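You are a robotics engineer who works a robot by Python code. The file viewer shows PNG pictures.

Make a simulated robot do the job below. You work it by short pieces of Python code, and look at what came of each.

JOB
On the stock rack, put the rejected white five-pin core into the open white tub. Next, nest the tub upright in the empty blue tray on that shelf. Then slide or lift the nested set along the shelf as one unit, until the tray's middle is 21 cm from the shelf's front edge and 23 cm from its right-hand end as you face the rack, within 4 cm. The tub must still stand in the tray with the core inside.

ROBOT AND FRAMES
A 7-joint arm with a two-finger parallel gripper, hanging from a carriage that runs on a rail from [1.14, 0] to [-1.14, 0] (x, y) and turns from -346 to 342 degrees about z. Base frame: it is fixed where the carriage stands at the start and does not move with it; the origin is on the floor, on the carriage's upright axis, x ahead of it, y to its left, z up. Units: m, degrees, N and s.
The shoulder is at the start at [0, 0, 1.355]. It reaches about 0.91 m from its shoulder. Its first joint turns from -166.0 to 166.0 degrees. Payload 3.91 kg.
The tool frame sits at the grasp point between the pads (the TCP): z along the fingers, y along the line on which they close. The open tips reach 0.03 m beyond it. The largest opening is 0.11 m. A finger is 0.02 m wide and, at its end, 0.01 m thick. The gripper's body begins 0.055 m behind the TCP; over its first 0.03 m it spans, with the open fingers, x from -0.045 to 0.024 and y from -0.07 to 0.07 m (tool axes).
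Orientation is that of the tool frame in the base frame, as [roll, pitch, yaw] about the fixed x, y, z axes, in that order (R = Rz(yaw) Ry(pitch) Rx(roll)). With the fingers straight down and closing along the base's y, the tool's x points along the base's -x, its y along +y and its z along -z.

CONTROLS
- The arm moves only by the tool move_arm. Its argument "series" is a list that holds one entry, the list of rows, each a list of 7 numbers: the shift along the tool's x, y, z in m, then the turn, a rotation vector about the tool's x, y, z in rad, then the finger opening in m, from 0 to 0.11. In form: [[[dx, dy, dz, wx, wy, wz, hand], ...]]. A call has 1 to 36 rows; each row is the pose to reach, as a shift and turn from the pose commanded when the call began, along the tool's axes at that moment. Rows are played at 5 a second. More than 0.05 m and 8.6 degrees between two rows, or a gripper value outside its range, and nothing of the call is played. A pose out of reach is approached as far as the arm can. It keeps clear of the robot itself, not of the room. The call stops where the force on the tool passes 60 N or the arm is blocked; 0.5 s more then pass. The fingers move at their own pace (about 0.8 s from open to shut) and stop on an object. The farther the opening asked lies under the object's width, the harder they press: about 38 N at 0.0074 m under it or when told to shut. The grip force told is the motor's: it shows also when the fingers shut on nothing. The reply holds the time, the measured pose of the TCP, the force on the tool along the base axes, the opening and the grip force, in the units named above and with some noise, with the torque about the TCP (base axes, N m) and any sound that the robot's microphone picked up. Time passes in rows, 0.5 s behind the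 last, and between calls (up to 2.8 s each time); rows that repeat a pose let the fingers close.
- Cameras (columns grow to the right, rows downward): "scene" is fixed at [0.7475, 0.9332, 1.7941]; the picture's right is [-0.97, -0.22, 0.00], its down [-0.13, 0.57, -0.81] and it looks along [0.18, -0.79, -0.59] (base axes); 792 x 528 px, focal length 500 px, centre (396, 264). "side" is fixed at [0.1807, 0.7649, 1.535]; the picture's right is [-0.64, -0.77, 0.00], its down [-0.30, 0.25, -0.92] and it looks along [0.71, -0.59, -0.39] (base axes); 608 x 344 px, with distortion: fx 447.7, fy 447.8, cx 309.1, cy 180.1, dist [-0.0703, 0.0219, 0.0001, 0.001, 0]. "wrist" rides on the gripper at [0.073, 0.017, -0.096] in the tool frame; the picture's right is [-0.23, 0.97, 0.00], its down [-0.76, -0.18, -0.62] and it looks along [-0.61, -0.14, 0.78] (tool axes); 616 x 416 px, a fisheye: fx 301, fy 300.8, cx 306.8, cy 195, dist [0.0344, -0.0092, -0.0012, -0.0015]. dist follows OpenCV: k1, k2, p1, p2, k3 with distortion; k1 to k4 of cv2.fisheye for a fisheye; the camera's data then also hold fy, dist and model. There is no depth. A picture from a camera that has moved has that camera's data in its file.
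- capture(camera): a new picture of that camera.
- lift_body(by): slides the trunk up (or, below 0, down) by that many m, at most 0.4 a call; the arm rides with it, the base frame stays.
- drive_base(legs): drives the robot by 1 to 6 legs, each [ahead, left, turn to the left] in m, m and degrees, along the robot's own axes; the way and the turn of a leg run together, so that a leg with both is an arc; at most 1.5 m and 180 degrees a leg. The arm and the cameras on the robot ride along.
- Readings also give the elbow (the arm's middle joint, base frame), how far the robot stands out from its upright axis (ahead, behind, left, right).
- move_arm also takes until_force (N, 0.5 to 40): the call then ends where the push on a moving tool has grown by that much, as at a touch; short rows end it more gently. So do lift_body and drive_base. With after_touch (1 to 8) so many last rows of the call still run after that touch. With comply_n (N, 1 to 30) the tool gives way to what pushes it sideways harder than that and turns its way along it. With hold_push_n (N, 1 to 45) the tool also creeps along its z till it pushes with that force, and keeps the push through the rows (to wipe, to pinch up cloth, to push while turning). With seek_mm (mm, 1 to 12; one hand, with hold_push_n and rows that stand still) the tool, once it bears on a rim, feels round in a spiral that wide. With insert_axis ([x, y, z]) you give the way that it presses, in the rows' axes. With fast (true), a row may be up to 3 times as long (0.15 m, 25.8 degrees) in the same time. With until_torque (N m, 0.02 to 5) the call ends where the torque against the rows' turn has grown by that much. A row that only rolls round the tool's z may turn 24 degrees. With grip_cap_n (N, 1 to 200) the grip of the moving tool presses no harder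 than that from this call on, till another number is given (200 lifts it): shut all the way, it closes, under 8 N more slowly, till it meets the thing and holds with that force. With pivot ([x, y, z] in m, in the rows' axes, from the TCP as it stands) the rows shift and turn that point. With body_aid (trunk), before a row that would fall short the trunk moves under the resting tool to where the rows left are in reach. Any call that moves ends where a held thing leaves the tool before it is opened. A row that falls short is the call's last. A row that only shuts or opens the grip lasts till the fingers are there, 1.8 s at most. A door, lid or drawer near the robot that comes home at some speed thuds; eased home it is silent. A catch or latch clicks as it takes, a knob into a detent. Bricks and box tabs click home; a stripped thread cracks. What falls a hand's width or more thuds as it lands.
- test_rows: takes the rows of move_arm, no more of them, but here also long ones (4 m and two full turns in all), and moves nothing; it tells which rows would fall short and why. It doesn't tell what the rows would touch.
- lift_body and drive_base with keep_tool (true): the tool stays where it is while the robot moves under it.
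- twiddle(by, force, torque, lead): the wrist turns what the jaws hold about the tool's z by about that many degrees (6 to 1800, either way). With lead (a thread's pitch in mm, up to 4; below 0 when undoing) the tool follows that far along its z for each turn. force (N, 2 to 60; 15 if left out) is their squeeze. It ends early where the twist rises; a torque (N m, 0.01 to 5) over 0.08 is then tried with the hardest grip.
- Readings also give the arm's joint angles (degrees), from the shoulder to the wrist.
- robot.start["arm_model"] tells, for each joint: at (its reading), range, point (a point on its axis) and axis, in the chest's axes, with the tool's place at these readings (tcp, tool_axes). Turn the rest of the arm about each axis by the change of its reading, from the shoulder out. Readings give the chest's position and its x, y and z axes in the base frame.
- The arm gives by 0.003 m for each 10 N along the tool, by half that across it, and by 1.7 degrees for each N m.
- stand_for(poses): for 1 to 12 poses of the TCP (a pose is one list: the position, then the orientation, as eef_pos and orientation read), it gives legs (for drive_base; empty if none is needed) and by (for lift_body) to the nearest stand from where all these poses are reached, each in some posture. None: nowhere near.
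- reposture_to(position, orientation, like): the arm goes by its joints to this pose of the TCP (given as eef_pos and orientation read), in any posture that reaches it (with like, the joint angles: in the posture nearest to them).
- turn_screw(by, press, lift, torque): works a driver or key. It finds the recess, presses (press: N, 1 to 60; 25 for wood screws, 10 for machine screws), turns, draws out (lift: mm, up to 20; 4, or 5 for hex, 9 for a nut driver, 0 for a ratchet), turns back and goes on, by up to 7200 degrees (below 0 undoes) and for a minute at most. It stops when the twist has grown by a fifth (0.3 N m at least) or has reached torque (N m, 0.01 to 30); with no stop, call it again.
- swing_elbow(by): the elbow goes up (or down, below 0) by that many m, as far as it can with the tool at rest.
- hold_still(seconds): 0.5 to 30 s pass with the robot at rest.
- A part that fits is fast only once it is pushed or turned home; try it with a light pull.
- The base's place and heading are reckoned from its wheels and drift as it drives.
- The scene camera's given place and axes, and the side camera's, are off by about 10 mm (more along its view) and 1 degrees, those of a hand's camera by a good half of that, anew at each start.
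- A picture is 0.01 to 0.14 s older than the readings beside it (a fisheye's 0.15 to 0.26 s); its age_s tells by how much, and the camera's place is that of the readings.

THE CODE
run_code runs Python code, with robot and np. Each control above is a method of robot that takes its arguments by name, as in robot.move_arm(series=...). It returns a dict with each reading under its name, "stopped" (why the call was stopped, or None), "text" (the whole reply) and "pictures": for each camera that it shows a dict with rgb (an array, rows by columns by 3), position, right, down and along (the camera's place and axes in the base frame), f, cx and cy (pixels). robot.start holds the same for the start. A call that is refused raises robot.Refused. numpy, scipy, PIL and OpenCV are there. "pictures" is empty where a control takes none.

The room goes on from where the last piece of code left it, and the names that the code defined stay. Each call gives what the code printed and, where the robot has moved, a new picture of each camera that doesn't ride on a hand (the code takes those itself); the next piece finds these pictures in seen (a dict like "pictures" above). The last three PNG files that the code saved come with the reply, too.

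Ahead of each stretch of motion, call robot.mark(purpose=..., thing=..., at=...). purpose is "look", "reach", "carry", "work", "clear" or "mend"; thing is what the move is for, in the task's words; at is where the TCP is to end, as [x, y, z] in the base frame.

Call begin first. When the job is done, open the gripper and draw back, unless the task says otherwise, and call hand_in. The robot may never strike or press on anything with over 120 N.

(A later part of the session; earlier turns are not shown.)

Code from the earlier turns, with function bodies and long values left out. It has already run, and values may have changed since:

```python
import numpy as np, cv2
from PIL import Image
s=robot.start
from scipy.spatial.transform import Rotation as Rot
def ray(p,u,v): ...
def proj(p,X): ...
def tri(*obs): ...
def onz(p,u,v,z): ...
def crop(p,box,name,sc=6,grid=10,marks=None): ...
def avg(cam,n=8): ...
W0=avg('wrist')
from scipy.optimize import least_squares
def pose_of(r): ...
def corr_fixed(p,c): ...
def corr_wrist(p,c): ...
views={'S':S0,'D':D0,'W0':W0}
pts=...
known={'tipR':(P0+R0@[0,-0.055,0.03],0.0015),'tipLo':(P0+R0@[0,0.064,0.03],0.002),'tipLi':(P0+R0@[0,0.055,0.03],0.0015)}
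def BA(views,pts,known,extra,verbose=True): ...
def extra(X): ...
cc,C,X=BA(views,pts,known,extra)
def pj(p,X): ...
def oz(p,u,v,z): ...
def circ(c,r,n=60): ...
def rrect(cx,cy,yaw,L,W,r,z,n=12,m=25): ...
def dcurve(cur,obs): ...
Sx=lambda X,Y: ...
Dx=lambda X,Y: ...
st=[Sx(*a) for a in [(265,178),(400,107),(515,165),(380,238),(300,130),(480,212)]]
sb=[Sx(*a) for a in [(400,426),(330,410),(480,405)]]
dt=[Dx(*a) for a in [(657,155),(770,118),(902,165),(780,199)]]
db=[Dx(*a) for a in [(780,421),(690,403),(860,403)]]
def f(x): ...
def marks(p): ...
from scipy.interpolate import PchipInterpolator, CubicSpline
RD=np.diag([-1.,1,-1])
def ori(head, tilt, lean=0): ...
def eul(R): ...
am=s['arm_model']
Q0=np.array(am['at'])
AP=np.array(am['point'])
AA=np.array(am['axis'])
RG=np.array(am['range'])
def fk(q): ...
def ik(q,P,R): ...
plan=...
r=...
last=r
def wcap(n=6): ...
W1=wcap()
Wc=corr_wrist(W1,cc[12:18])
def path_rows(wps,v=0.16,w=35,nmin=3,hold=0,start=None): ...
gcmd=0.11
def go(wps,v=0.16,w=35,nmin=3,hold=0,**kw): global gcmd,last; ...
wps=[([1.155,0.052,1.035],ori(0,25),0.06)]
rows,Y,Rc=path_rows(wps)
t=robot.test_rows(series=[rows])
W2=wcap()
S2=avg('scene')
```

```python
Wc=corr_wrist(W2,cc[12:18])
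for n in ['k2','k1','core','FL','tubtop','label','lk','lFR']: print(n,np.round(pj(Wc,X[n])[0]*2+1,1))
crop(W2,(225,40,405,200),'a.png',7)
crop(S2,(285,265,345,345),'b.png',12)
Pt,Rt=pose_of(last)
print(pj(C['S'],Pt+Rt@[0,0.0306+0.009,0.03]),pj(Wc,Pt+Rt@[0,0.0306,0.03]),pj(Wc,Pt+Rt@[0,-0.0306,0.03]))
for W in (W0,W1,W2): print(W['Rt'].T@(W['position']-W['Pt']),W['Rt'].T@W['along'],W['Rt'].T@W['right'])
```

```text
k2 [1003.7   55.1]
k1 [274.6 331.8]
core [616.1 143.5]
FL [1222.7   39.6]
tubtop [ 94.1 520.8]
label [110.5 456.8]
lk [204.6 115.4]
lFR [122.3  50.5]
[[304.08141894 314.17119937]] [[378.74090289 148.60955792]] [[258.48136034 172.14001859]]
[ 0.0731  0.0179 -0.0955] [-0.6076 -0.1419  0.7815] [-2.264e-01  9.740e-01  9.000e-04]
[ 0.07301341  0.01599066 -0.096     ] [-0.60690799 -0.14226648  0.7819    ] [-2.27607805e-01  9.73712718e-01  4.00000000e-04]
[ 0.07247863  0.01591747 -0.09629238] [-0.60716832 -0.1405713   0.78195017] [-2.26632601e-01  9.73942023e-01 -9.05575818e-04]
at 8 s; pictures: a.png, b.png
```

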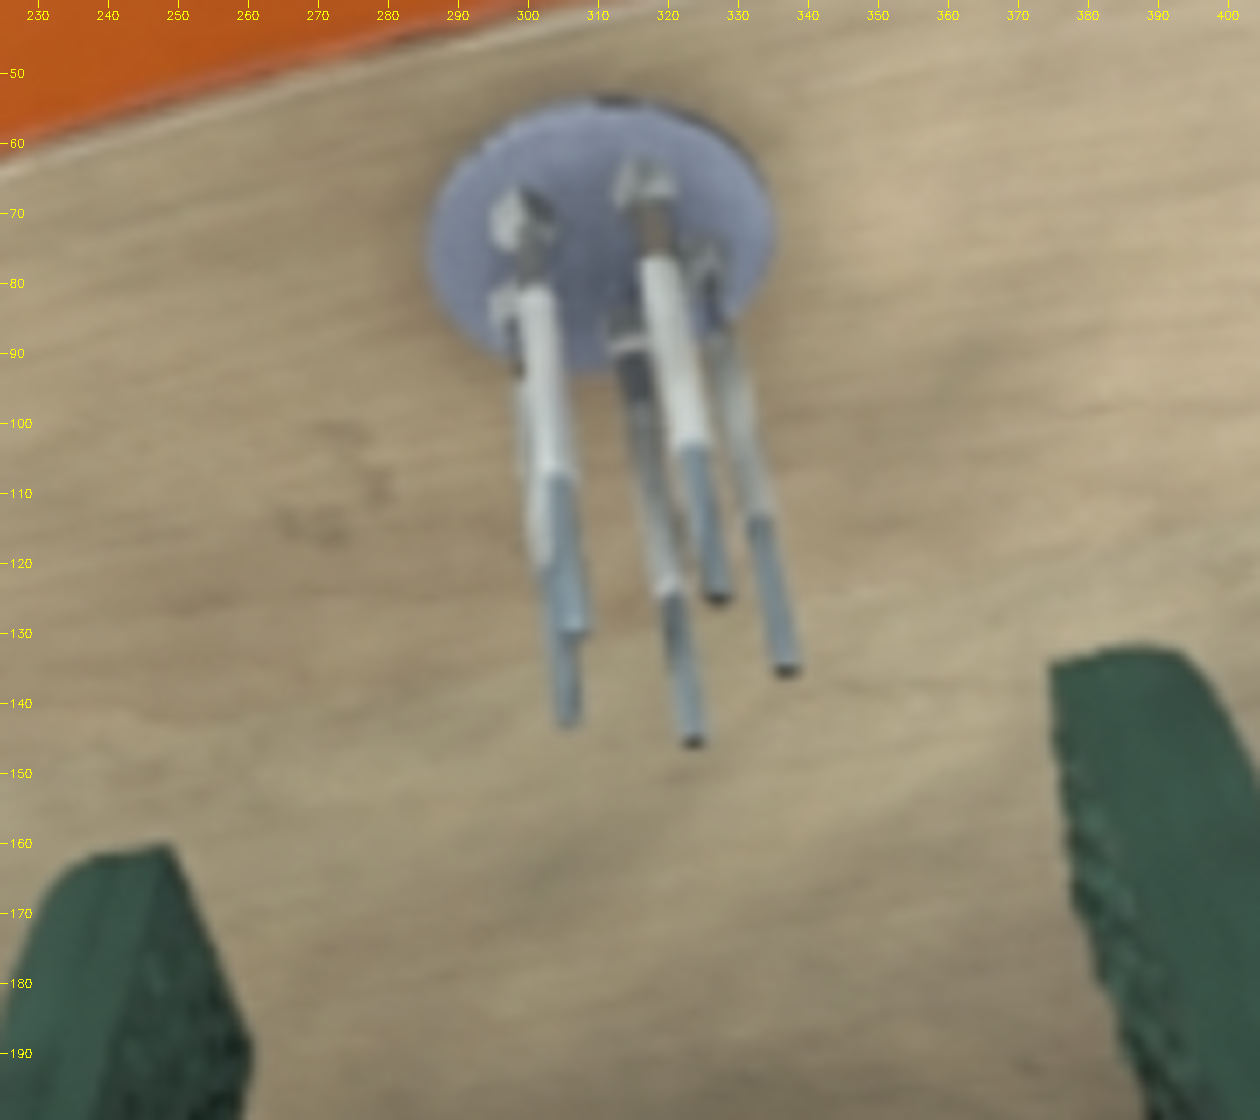

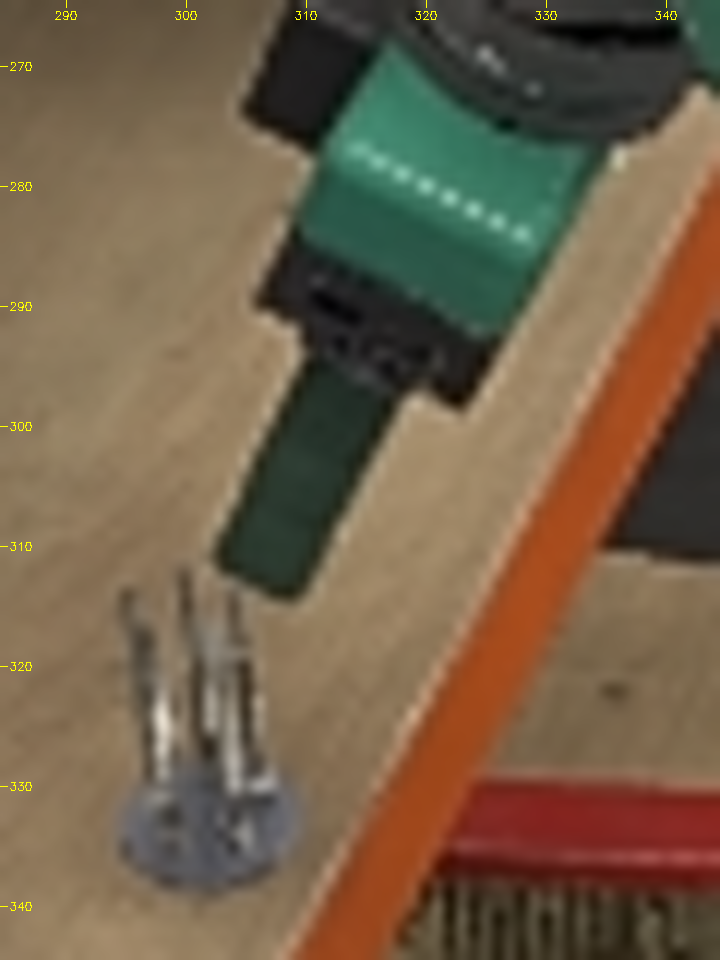

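```python
h=lambda X_,Y_:(X_/2-.5,Y_/2-.5)
views.update(W1=W1,W2=W2)
for n,uv in {'k2':(599,448),'FL':(820,388),'FLb':(805,350),'FR':(35,520),'A1':(512,316),'A2':(593.5,278),'bk':(451,181),'dp1':(308,228),'dp2':(408,195),'t1':(407,156.5),'t2':(386,104),'t3':(365,48.5),'lFR':(183,327),'label':(127,616),'lk':(238,388)}.items(): pts[n]['W1']=h(*uv)
for n,uv in {'k2':(1003.5,60),'k1':(281,334),'core':(621.5,148),'label':(119,461),'lk':(207.5,118)}.items(): pts[n]['W2']=h(*uv)
pts['label2']={'S':(329,255.5),'D':(336.8,171.8),'W1':h(142,585),'W2':h(132,399)}
pts['pinB']={'S':(294.7,313.3),'W2':(323.7,145.8)}
pts['pinR']={'S':(299.7,310.9),'W2':(305.7,143.2)}
pts['pinFR']={'S':(304,313),'W2':(306.5,130)}
# tool-fixed points: (view, tool point, pixel)
toolobs=[('W2',[0.01,-0.0306,0.03],(248.7,160.2)),('W2',[-0.01,-0.0306,0.03],(260.8,188.5)),('W2',[0.01,0.0306,0.03],(374.3,134.3)),
('W2',[0.01,-0.055,0.03],(205.6,170)),('W2',[-0.01,-0.055,0.03],(220,198.5)),('W2',[0.01,0.055,0.03],(423.3,125.7)),('W2',[-0.01,0.055,0.03],(424.2,157))]
sceneobs=[('S',W2['Pt']+W2['Rt']@[0,0.0306+0.008,0.03],(305.7,313.2))]
B0=np.array([0.6427,0,0])
def to_true(P,b): return B0+Rot.from_euler('z',b[2]).apply(np.array(P)-B0)+[b[0],b[1],0]
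def to_rep(P,b): return B0+Rot.from_euler('z',-b[2]).apply(np.array(P)-B0-[b[0],b[1],0])
def cam_tf(p,b,inv=False):
    q=dict(p);q['position']=(to_rep if inv else to_true)(p['position'],b);R=Rot.from_euler('z',-b[2] if inv else b[2])
    for k in ['right','down','along']: q[k]=R.apply(p[k])
    return q
WT=dict(W0);WT['Rt']=np.eye(3);WT['position']=np.array([0.073,0.0168,-0.096])
for k in ['right','down','along']: WT[k]=np.mean([W['Rt'].T@W[k] for W in (W0,W1,W2)],0)
def BA2():
    names=list(pts)
    X0=[known[n][0] if n in known else tri(*[(views[v],*uv) for v,uv in pts[n].items()])[0] for n in names]
    def cams(x):
        o={}
        for v,p in views.items():
            if v[0]=='W':
                q=corr_wrist(p,x[12:18]);o[v]=q if v=='W0' else cam_tf(q,x[18:21])
            else: o[v]=corr_fixed(p,x[0:6] if v[0]=='S' else x[6:12])
        return o
    def f(x):
        C=cams(x);X=dict(zip(names,x[21:].reshape(-1,3)));r=[]
        for v in views:
            ns=[n for n in names if v in pts[n]]
            if ns: r+=list(((pj(C[v],np.array([X[n] for n in ns]))-np.array([pts[n][v] for n in ns]))/(0.9 if v[0]=='W' else 0.5)).ravel())
        wt=corr_wrist(WT,x[12:18])
        for v,P,uv in toolobs: r+=list((pj(wt,np.array(P))[0]-uv)/1.0)
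        for v,P,uv in sceneobs: r+=list((pj(C[v],to_true(P,x[18:21]))[0]-uv)/0.6)
        r+=list(x[0:3]/0.008)+list(x[3:6]/0.012)+list(x[6:9]/0.008)+list(x[9:12]/0.012)+list(x[12:15]/0.004)+list(x[15:18]/0.007)+list(x[18:21]/[0.006,0.002,0.006])
        for n,(P,sd) in known.items(): r+=list((X[n]-P)/sd)
        return np.array(r+extra(X))
    o=least_squares(f,np.r_[np.zeros(21),np.ravel(X0)],loss='soft_l1',x_scale=0.01)
    C=cams(o.x);X=dict(zip(names,o.x[21:].reshape(-1,3)));b=o.x[18:21]
    print('cost',o.cost,'base',b[:2],np.degrees(b[2]))
    for i,n in enumerate('SDW'): print(n,np.round(o.x[6*i:6*i+3]*1000,1),np.round(np.degrees(o.x[6*i+3:6*i+6]),2))
    for n in names:
        if 'W1' in pts[n] or 'W2' in pts[n] or n[0] in 'uB': print(n,np.round(to_rep(X[n],b),4),{v:np.round(pj(C[v],X[n])[0]-uv,1).tolist() for v,uv in pts[n].items()})
    wt=corr_wrist(WT,o.x[12:18]);print([np.round(pj(wt,np.array(P))[0]-uv,1).tolist() for v,P,uv in toolobs])
    return o.x[:21],{v:cam_tf(p,b,True) for v,p in C.items()},{n:to_rep(P,b) for n,P in X.items()}
cc,C,X=BA2()
ZS=np.mean([X[k][2] for k in ['k1','k2','k3']]);zt=np.mean([X[k][2] for k in ['pinB','pinR','pinFR']])
pins=np.array([oz(C['W2'],u,v,zt) for u,v in [(323.7,145.8),(305.7,143.2),(306.5,130),(327,125.3),(337,135.5)]])
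pc=pins.mean(0);print(ZS,pc,np.round(pins-pc,4),np.degrees(np.arctan2(*(pins-pc)[:,1::-1].T)))
```

```text
cost 25.382225957106197 base [-0.00176365  0.00058954] -0.04729877763793006
S [-6.9  8.6 11.1] [-0.96  0.18  0.67]
D [ 3.4 -5.4 -4.2] [ 0.24  0.19 -0.15]
W [ 6.1 -2.1  1.4] [ 0.12 -0.18  0.13]
core [1.2044 0.0545 0.8997] {'S': [-0.0, -0.3], 'D': [-0.2, 0.2], 'W2': [-0.0, -0.1]}
k1 [ 1.27   -0.1628  0.8972] {'S': [-0.2, -0.1], 'D': [0.1, 0.2], 'W2': [0.0, -0.2]}
k2 [1.1865 0.2201 0.897 ] {'S': [-0.1, -0.2], 'D': [0.1, 0.2], 'W1': [0.3, 0.8], 'W2': [0.0, -0.5]}
FR [ 1.1734 -0.4594  0.8966] {'S': [0.1, -0.2], 'D': [-0.2, 0.2], 'W1': [-0.9, 0.7]}
FL [1.1691 0.3612 0.8972] {'S': [-0.1, 0.9], 'D': [0.5, -0.3], 'W1': [-0.1, 0.1]}
FLb [1.1683 0.3616 0.8585] {'S': [-0.2, 0.3], 'D': [0.4, -0.3], 'W1': [-0.1, -0.0]}
BL [1.5513 0.398  0.897 ] {'S': [0.0, -0.2], 'D': [-0.2, 0.2]}
uFR [ 1.1735 -0.4603  1.2951] {'S': [-0.1, 0.8], 'D': [0.1, -0.2]}
uFRb [ 1.1729 -0.46    1.2565] {'S': [-0.1, 0.1], 'D': [0.1, -0.1]}
uFL [1.1694 0.3612 1.2948] {'S': [-0.0, 0.5], 'D': [0.3, -0.7]}
uFLb [1.1691 0.3615 1.2558] {'S': [-0.0, 0.2], 'D': [0.2, -0.2]}
uBL [1.5519 0.3977 1.2944] {'S': [0.1, -0.2], 'D': [-0.6, -0.1]}
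uBR [ 1.5918 -0.5001  1.2949] {'S': [0.0, -0.1], 'D': [-0.0, 0.2]}
label [ 1.2364 -0.2507  0.9774] {'S': [-0.1, 0.1], 'D': [-0.1, -0.3], 'W1': [-0.0, 0.6], 'W2': [-0.4, -0.7]}
A1 [1.23   0.1063 0.6232] {'S': [0.0, -0.5], 'D': [-0.2, 0.3], 'W1': [0.2, -0.1]}
A2 [1.2313 0.1956 0.5756] {'S': [-0.0, -0.3], 'D': [-0.0, 0.2], 'W1': [0.3, -0.1]}
lFR [ 1.1736 -0.46    0.4986] {'S': [0.1, 0.5], 'D': [0.1, -0.2], 'W1': [-0.2, 0.6]}
lk [ 1.305  -0.4278  0.4992] {'S': [-0.1, 0.1], 'D': [0.1, -0.1], 'W1': [0.1, 0.2], 'W2': [-0.0, -0.3]}
dp1 [ 1.2001 -0.4129  0.1094] {'S': [0.0, 0.1], 'D': [0.0, -0.2], 'W0': [-0.3, -0.2], 'W1': [0.2, 0.0]}
dp2 [ 1.2014 -0.178   0.1076] {'S': [-0.1, -0.0], 'W0': [-0.1, 0.1], 'W1': [-0.1, -0.4]}
bk [ 1.2053 -0.0885  0.1008] {'S': [0.1, 0.0], 'W0': [-0.2, 0.1], 'W1': [0.3, 0.3]}
t1 [ 1.1515e+00 -1.9410e-01  2.0000e-04] {'S': [-0.1, -0.1], 'W0': [-0.2, -0.6], 'W1': [0.2, -0.1]}
t2 [ 1.0345 -0.1945  0.    ] {'S': [0.0, -0.1], 'W0': [-0.1, -0.2], 'W1': [0.4, 0.0]}
t3 [ 0.9144 -0.1948  0.    ] {'S': [0.1, -0.0], 'W0': [-0.1, -0.1], 'W1': [0.4, 0.2]}
label2 [ 1.2385 -0.2553  0.9372] {'S': [-0.1, 0.1], 'D': [-0.0, -0.2], 'W1': [0.3, -0.1], 'W2': [-0.4, -0.0]}
pinB [1.2162 0.055  0.965 ] {'S': [0.1, 0.4], 'W2': [-0.1, 0.3]}
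pinR [1.2072 0.0438 0.9663] {'S': [0.1, 0.2], 'W2': [-0.0, 0.2]}
pinFR [1.1943 0.0472 0.9655] {'S': [0.0, 0.0], 'W2': [-0.0, 0.0]}
[[0.5, -1.2], [1.0, 1.7], [-0.7, -0.3], [-0.0, -1.0], [0.4, -0.2], [-0.1, -0.3], [-0.4, 3.2]]
0.8970847141631603 [1.20343314 0.05451025 0.96561008] [[ 0.0117  0.0006  0.    ]
 [ 0.0046 -0.0108  0.    ]
 [-0.0093 -0.0073  0.    ]
 [-0.0098  0.0063  0.    ]
 [ 0.0029  0.0112  0.    ]] [   3.05144004  -67.10247944 -141.84148289  147.47428722   75.58766731]
at 8 s; pictures: none, as the robot has not moved
```

```python
core=np.array([1.204,0.0545,0.953])
Rg=ori(-15,25)
Pg=core-0.018*Rg[:,2]+0.001*Rg[:,1]
print(Pg)
robot.mark(purpose='reach',thing='rejected white five-pin core',at=Pg.tolist())
go([(Pg-0.04*Rg[:,2],ori(-12,25),0.055),(Pg,Rg,0.05)],v=0.09)
W3=wcap(3)
Wc=corr_wrist(W3,cc[12:18])
crop(W3,(200,80,430,290),'a.png',5,marks=pj(Wc,pins))
```

```text
[1.1969109  0.0574348  0.96931354]
t: 10.3
eef_pos: [1.1974, 0.0561, 0.9685]
orientation: [179.5, 25.2, 164.8]
wrist_force: [0.2, 0.0, -0.1]
torque: [0.0, -0.01, -0.01]
grip_width: 0.05
grip_force: 0.1
joint angles: [-62.7, 70.2, 89.8, 104.7, -59.3, -72.7, -27.4]
elbow: [0.8301, 0.2812, 1.137]
joints allow a turn about the tool's z of: [210.0, -180.0]
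trunk travel left (down, up): [-0.178, 0.402]
robot x, y, heading: [0.6427, 0.0002, -0.6]
stands out: [0.583, 0.096, 0.362, 0.095]
chest position: [0.6418, 0.0002, 1.2553]
chest axes: [[1.0, -0.0067, -0.0001], [0.0067, 1.0, 0.0], [0.0001, 0.0, 1.0]]
at 10 s; pictures: scene, side, a.png
```

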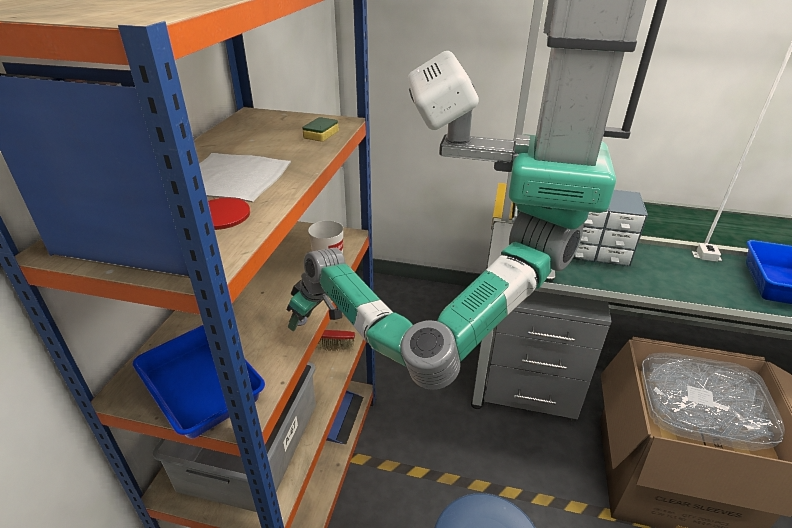

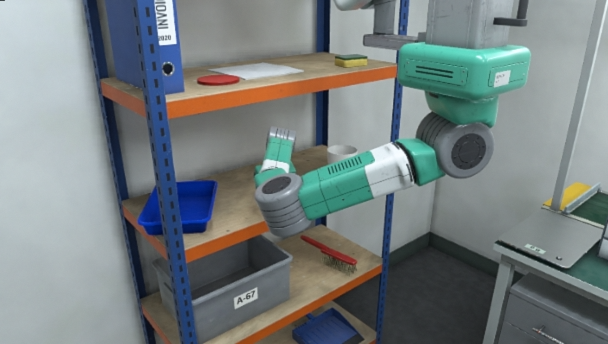

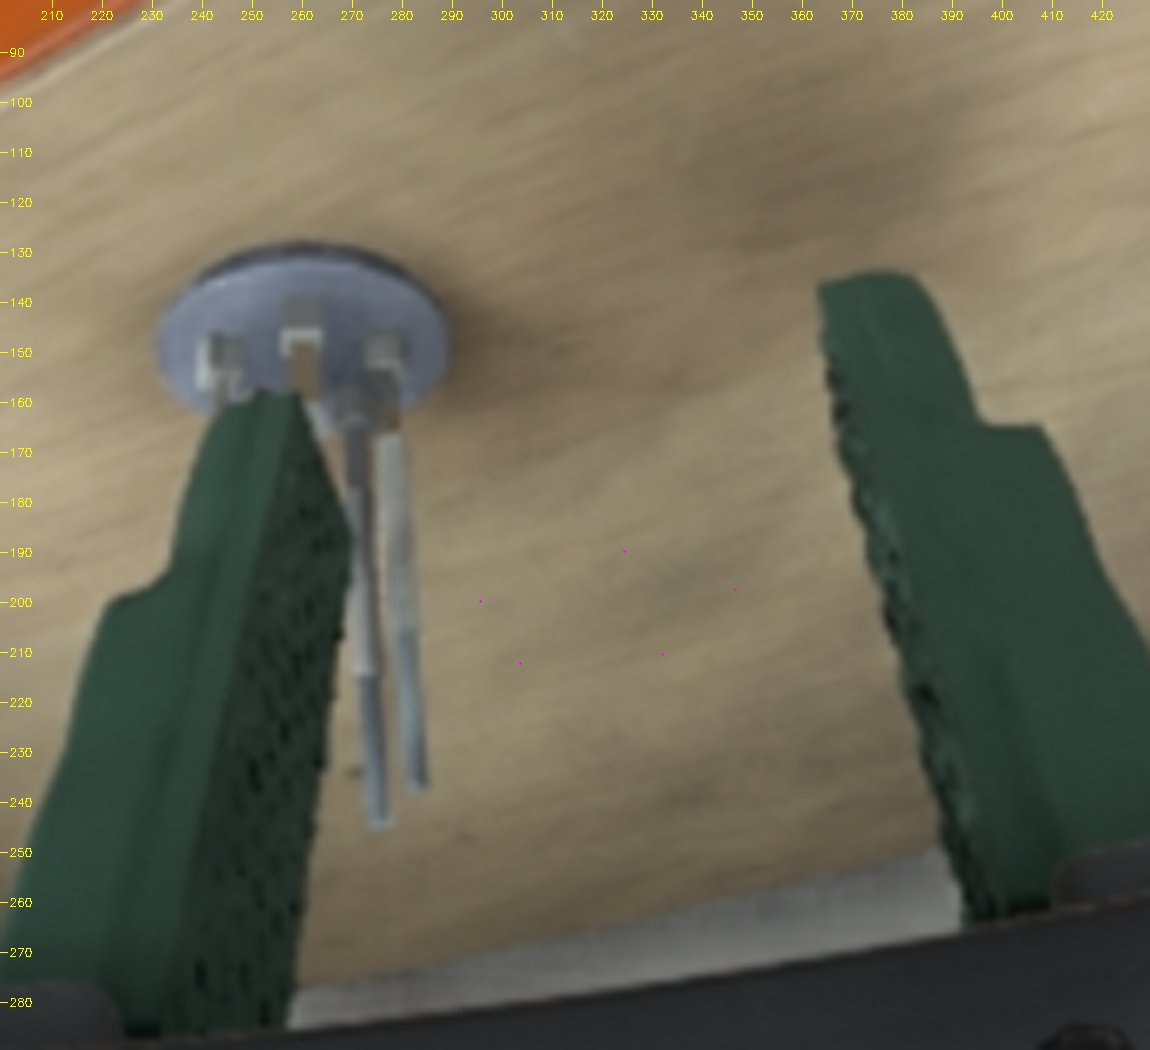

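```python
W3=wcap(6);S3=avg('scene');D3=avg('side')
Wc=corr_wrist(W3,cc[12:18])
Image.fromarray(W3['rgb']).resize((1232,832),Image.LANCZOS).save('w.png')
crop(S3,(265,275,345,350),'b.png',12)
cn=oz(Wc,260.3,149,0.8997);print('disc',cn,oz(Wc,231,149,0.8997),oz(Wc,289.5,149,0.8997),oz(Wc,260.5,131,0.8997))
print('tips',oz(Wc,275.7,245,zt),oz(Wc,283.3,238,zt))
Pt,Rt=pose_of(last);print('in tool',Rt.T@(np.r_[cn[:2],0.953]-Pt))
crop(W3,(200,80,430,290),'a.png',5,marks=np.r_[pj(Wc,circ(cn,0.02)),pj(Wc,circ([*cn[:2],zt],0.0117,30))])
for n in ['k2','k1','label','label2']: print(n,np.round(pj(Wc,X[n])[0]*2+1,1))
```

```text
disc [1.23130851 0.00540593 0.8997    ] [ 1.21925316 -0.010446    0.8997    ] [1.24321182 0.02155415 0.8997    ] [1.21546014 0.01648104 0.8997    ]
tips [1.24084259 0.00735242 0.96561008] [1.23285093 0.01760248 0.96561008]
in tool [-0.03503487 -0.040322    0.0332659 ]
k2 [1146.6  -39.6]
k1 [309.8 444.3]
label [169.2 593.9]
label2 [176.2 527.2]
at 10 s; pictures: w.png, b.png, a.png
```

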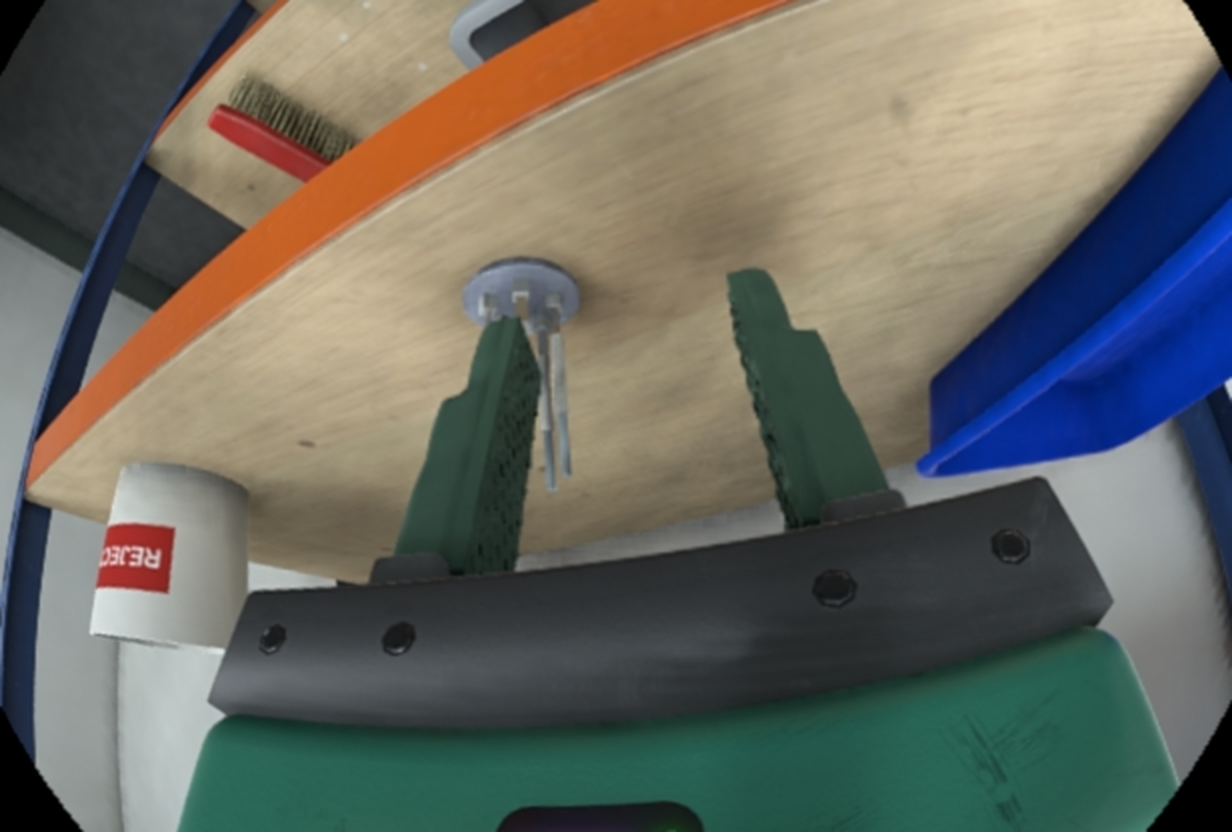

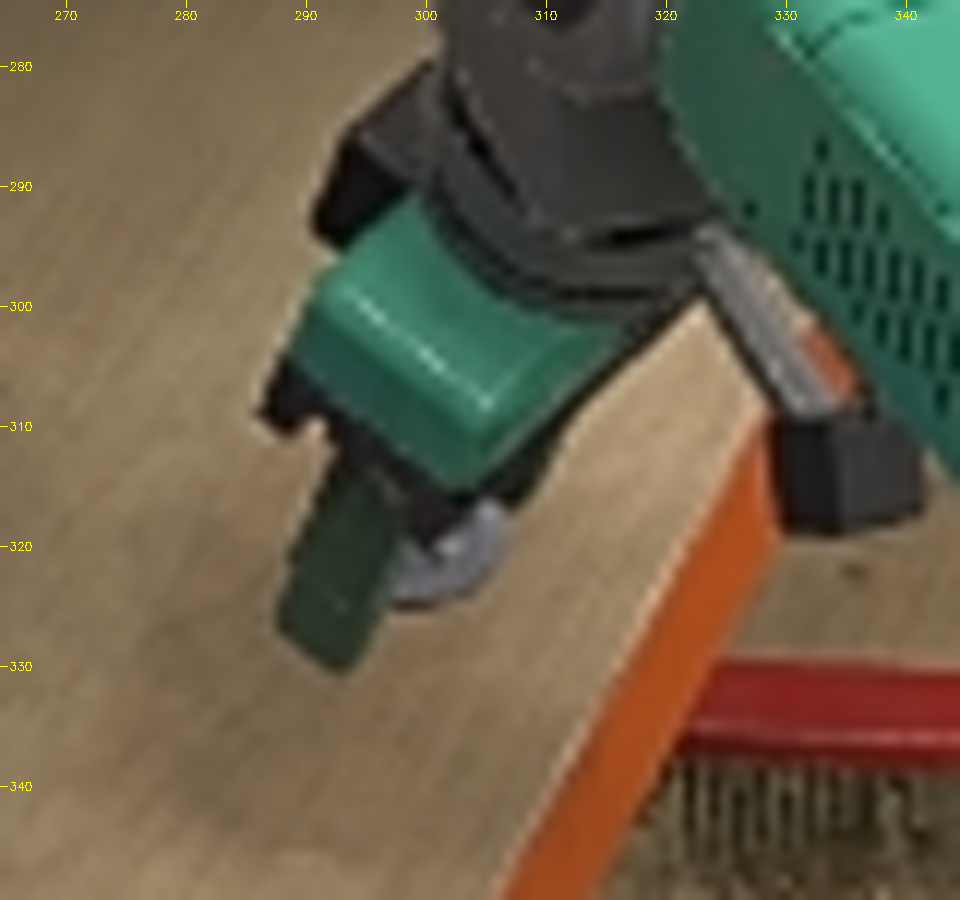

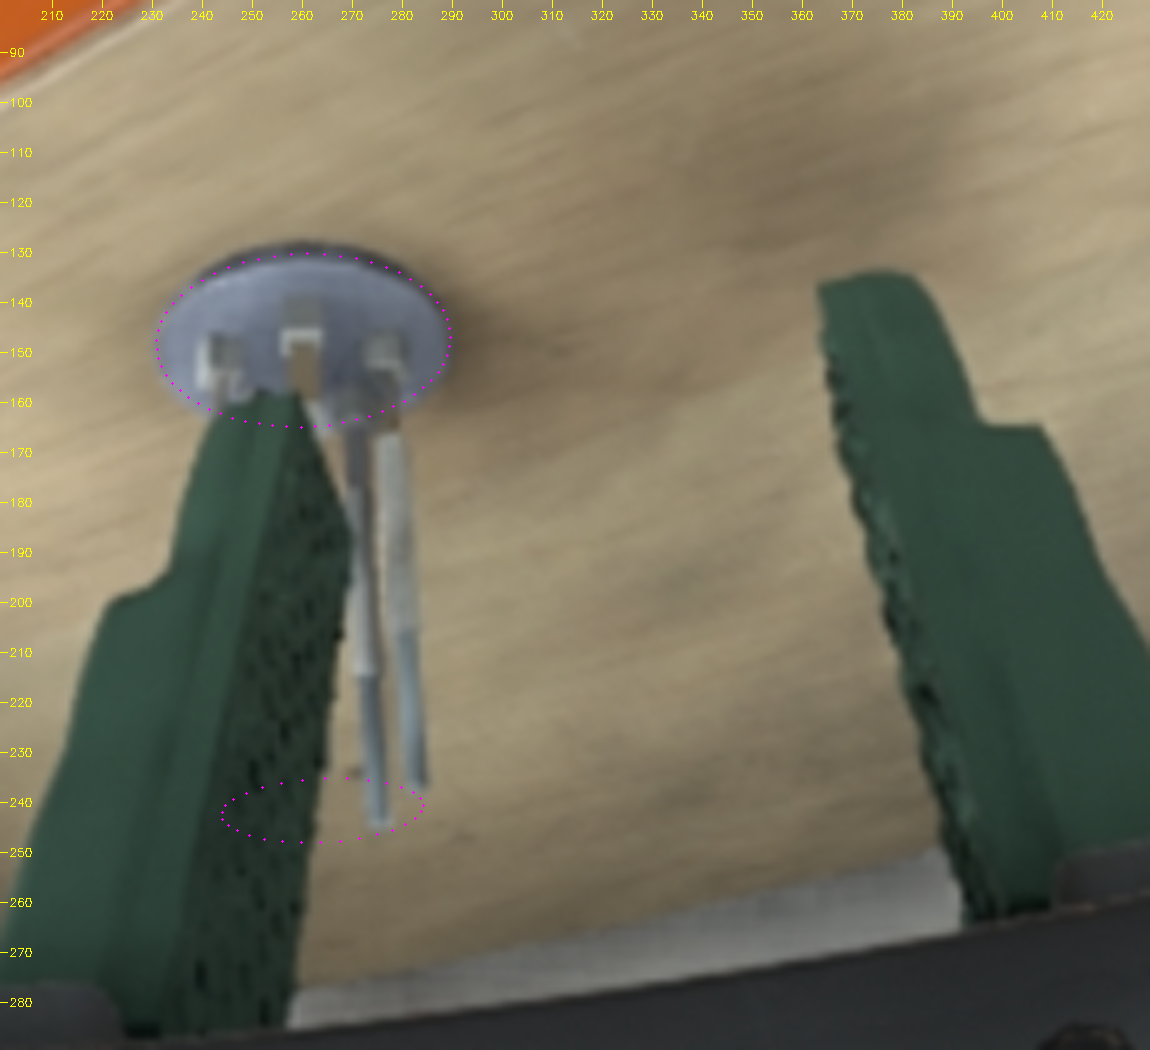

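```python
g_=gcmd;gcmd=0.06
rows,Y,Rc=path_rows([(Pg-0.04*Rg[:,2],ori(-12,25),0.055),(Pg,Rg,0.05)],v=0.09,start=(W2['Pt'],W2['Rt']));gcmd=g_
for y in Y:
    R=Rc@Rot.from_rotvec(y[3:6]).as_matrix()
    print(np.round(y[:3],4),[np.round(y[:3]+R@[0,sg*y[6]/2,0.03]-[1.204,0.0545,zt],3) for sg in(-1,1)])
def f(x):
    P=lambda k,z:np.array([x[0]+0.0117*np.cos(x[2]+k*2*np.pi/5),x[1]+0.0117*np.sin(x[2]+k*2*np.pi/5),z])
    r=list(pj(Wc,P(0,zt))[0]-(275.7,245))+list(pj(Wc,P(1,zt))[0]-(283.3,238))
    r+=list(pj(Wc,P(2,x[3]))[0]-(260,146))+list(pj(Wc,P(3,x[3]))[0]-(243.5,152))+list(pj(Wc,P(1,x[3]))[0]-(276.8,151))
    r+=list(dcurve(pj(Wc,circ([x[0],x[1],0.8997],0.02)),[(231,149),(289.5,149),(260.5,131)]))
    return r
o=least_squares(f,[*cn[:2],0.15,0.903],x_scale=0.01);print(o.x,np.degrees(o.x[2]),np.round(o.fun,1));cfit=o.x
```

```text
[1.157  0.0546 1.0336] [array([-0.035, -0.03 ,  0.041]), array([-0.034,  0.03 ,  0.041])]
[1.1646 0.0579 1.0262] [array([-0.03 , -0.027,  0.033]), array([-0.024,  0.031,  0.033])]
[1.1756 0.0613 1.013 ] [array([-0.021, -0.023,  0.02 ]), array([-0.011,  0.032,  0.02 ])]
[1.1846 0.0617 0.9986] [array([-0.013, -0.022,  0.006]), array([-0.001,  0.031,  0.006])]
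[1.1921 0.0602 0.9828] [array([-0.006, -0.022, -0.01 ]), array([ 0.007,  0.028, -0.01 ])]
[1.1958 0.0583 0.9728] [array([-0.002, -0.024, -0.02 ]), array([ 0.011,  0.025, -0.02 ])]
[1.1969 0.0574 0.9693] [array([-0.001, -0.024, -0.023]), array([ 0.012,  0.024, -0.023])]
[1.23117075 0.00550886 0.06069864 0.90497842] 3.477775807009961 [ 0.2  1.1  0.   0.8 -0.2 -1.2 -0.   0.9  0.3  0.4  0.1  0.1  0.9]
at 10 s; pictures: none, as the robot has not moved
```

```python
core=np.array([1.2312,0.0055,0.953])
Pg=core-0.018*Rg[:,2]+0.001*Rg[:,1]
fw=np.array([np.cos(np.radians(-15)),np.sin(np.radians(-15)),0]);lf=Rg[:,1];up=np.array([0,0,1.])
Pt,Rt=pose_of(last)
robot.mark(purpose='mend',thing='rejected white five-pin core',at=Pg.tolist())
go([(Pt-0.012*fw-0.008*lf+0.008*up,Rg,0.056),(Pg-0.045*fw+0.012*up,Rg,0.07),(Pg,Rg,0.07)],v=0.06)
W4=wcap(3);Wc=corr_wrist(W4,cc[12:18])
pins2=np.array([[cfit[0]+0.0117*np.cos(cfit[2]+k*2*np.pi/5),cfit[1]+0.0117*np.sin(cfit[2]+k*2*np.pi/5),zt] for k in range(5)])
crop(W4,(200,80,430,290),'a.png',5,marks=np.r_[pj(Wc,pins2),pj(Wc,circ(cn,0.02))])
```

```text
t: 12.8
eef_pos: [1.2234, 0.0085, 0.9712]
orientation: [-179.8, 24.7, 165.0]
wrist_force: [0.5, 0.5, 0.0]
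torque: [0.01, -0.02, 0.01]
grip_width: 0.0691
grip_force: 0.0
joint angles: [-54.0, 70.2, 87.7, 99.6, -58.5, -73.7, -30.7]
elbow: [0.8734, 0.2481, 1.1346]
joints allow a turn about the tool's z of: [220.0, -180.0]
trunk travel left (down, up): [-0.178, 0.402]
robot x, y, heading: [0.6427, 0.0002, -0.6]
stands out: [0.613, 0.099, 0.33, 0.099]
chest position: [0.6419, 0.0001, 1.2552]
chest axes: [[1.0, -0.0067, 0.0], [0.0067, 1.0, -0.0001], [0.0, 0.0001, 1.0]]
at 13 s; pictures: scene, side, a.png
```

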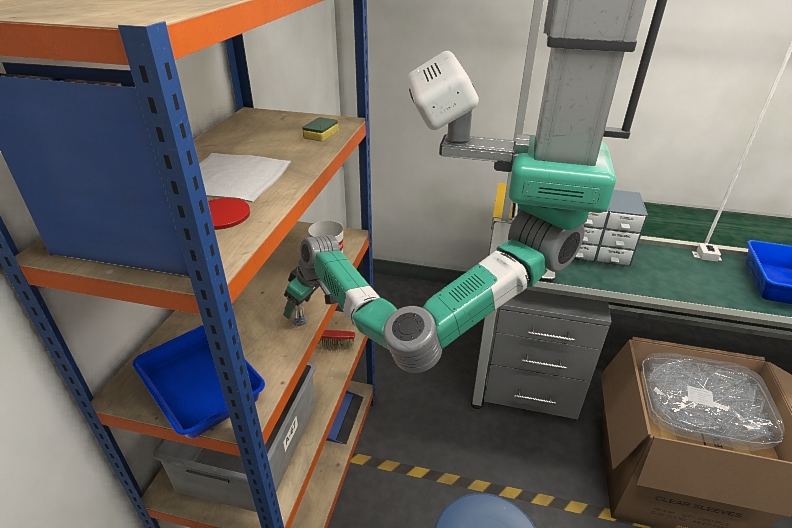

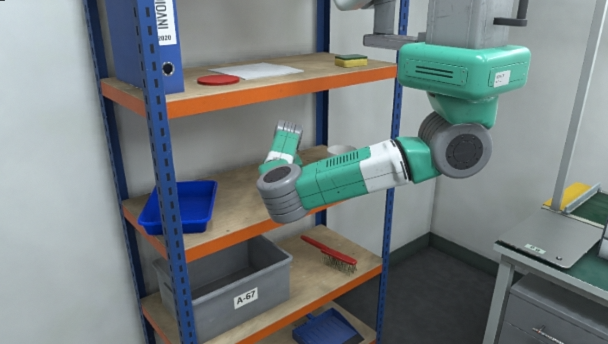

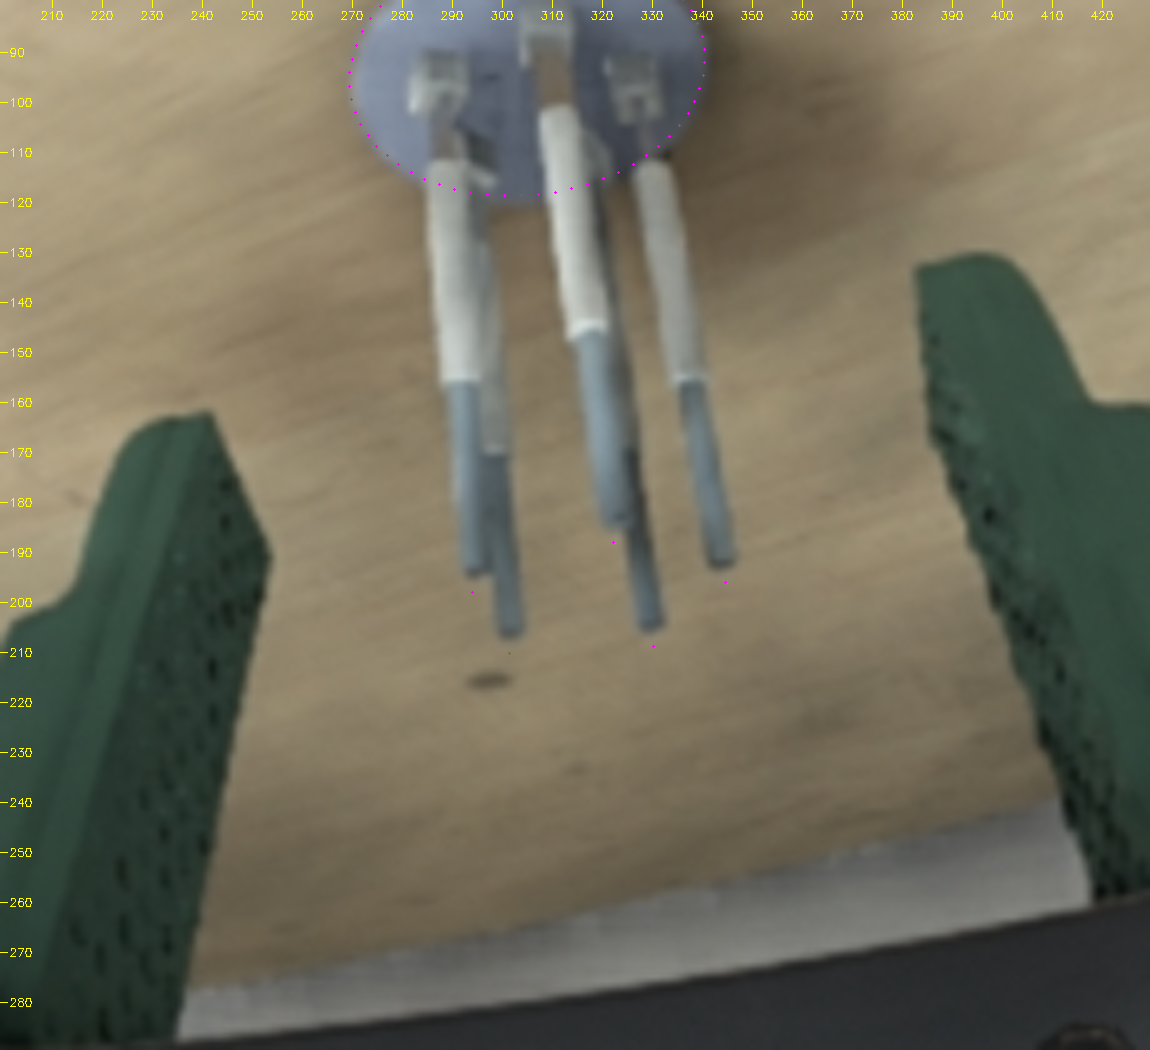

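```python
robot.mark(purpose='reach',thing='rejected white five-pin core',at=Pg.tolist())
last=robot.move_arm(series=[[[0,0,0,0,0,0,0.0]]],grip_cap_n=15);gcmd=0.0;print(last['text'])
W5=wcap(3);Wc=corr_wrist(W5,cc[12:18])
crop(W5,(200,50,430,290),'a.png',4)
C['W3']=corr_wrist(W3,cc[12:18])
w2t=[h(*a) for a in [(25,501),(50,494),(110,503),(160,522),(178,539),(150,546),(90,536),(45,518)]]
w2b=[h(*a) for a in [(85,339),(110,337),(150,346),(180,364)]]
w1t=[h(*a) for a in [(65,624),(90,624),(125,641),(155,671),(140,677),(100,661)]]
w3b=[h(*a) for a in [(135,462),(180,465),(225,478)]]
def f(x):
    t=circ([x[0],x[1],x[2]],x[3]);b=circ([x[0],x[1],ZS],x[4])
    return np.r_[dcurve(pj(C['S'],t),st),dcurve(pj(C['D'],t),dt),dcurve(pj(C['S'],b),sb),dcurve(pj(C['D'],b),db),dcurve(pj(C['W2'],t),w2t),dcurve(pj(C['W2'],b),w2b),dcurve(pj(C['W1'],t),w1t),dcurve(pj(C['W3'],b),w3b)]
o=least_squares(f,[1.26,-0.30,1.005,0.055,0.046],x_scale=0.01);tub=o.x;print('tub',tub,np.round(o.fun,1))
crop(W5,(0,170,220,370),'b.png',5,marks=np.r_[pj(Wc,circ(tub[:3],tub[3])),pj(Wc,circ([*tub[:2],ZS],tub[4]))])
```

```text
t: 15.3
eef_pos: [1.2234, 0.0079, 0.9704]
orientation: [-179.8, 24.7, 164.9]
wrist_force: [-0.5, -0.7, 0.4]
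mean force: [-0.01, 0.14, 0.06]
torque: [0.03, 0.02, -0.04]
grip_width: 0.0237
grip_force: 10.3
joint angles: [-54.1, 70.1, 87.7, 99.6, -58.5, -73.7, -30.6]
elbow: [0.8712, 0.2487, 1.1367]
joints allow a turn about the tool's z of: [220.0, -180.0]
trunk travel left (down, up): [-0.178, 0.402]
robot x, y, heading: [0.6427, 0.0002, -0.6]
stands out: [0.607, 0.099, 0.331, 0.099]
chest position: [0.6418, 0.0001, 1.2552]
chest axes: [[1.0, -0.0067, 0.0], [0.0067, 1.0, 0.0], [0.0, 0.0, 1.0]]
tub [ 1.2622674  -0.30102842  1.00343333  0.05497118  0.04708645] [0.1 0.2 0.1 0.2 0.3 0.1 0.  0.2 0.2 0.2 0.2 0.3 0.1 0.1 0.1 0.1 0.7 0.6
 0.4 0.4 0.3 1.2 1.  0.2 0.3 0.1 0.1 0.3 0.8 1.  2.1 0.5 0.4 0.8 1.  0.2
 0.8]
at 15 s; pictures: scene, side, a.png, b.png
```

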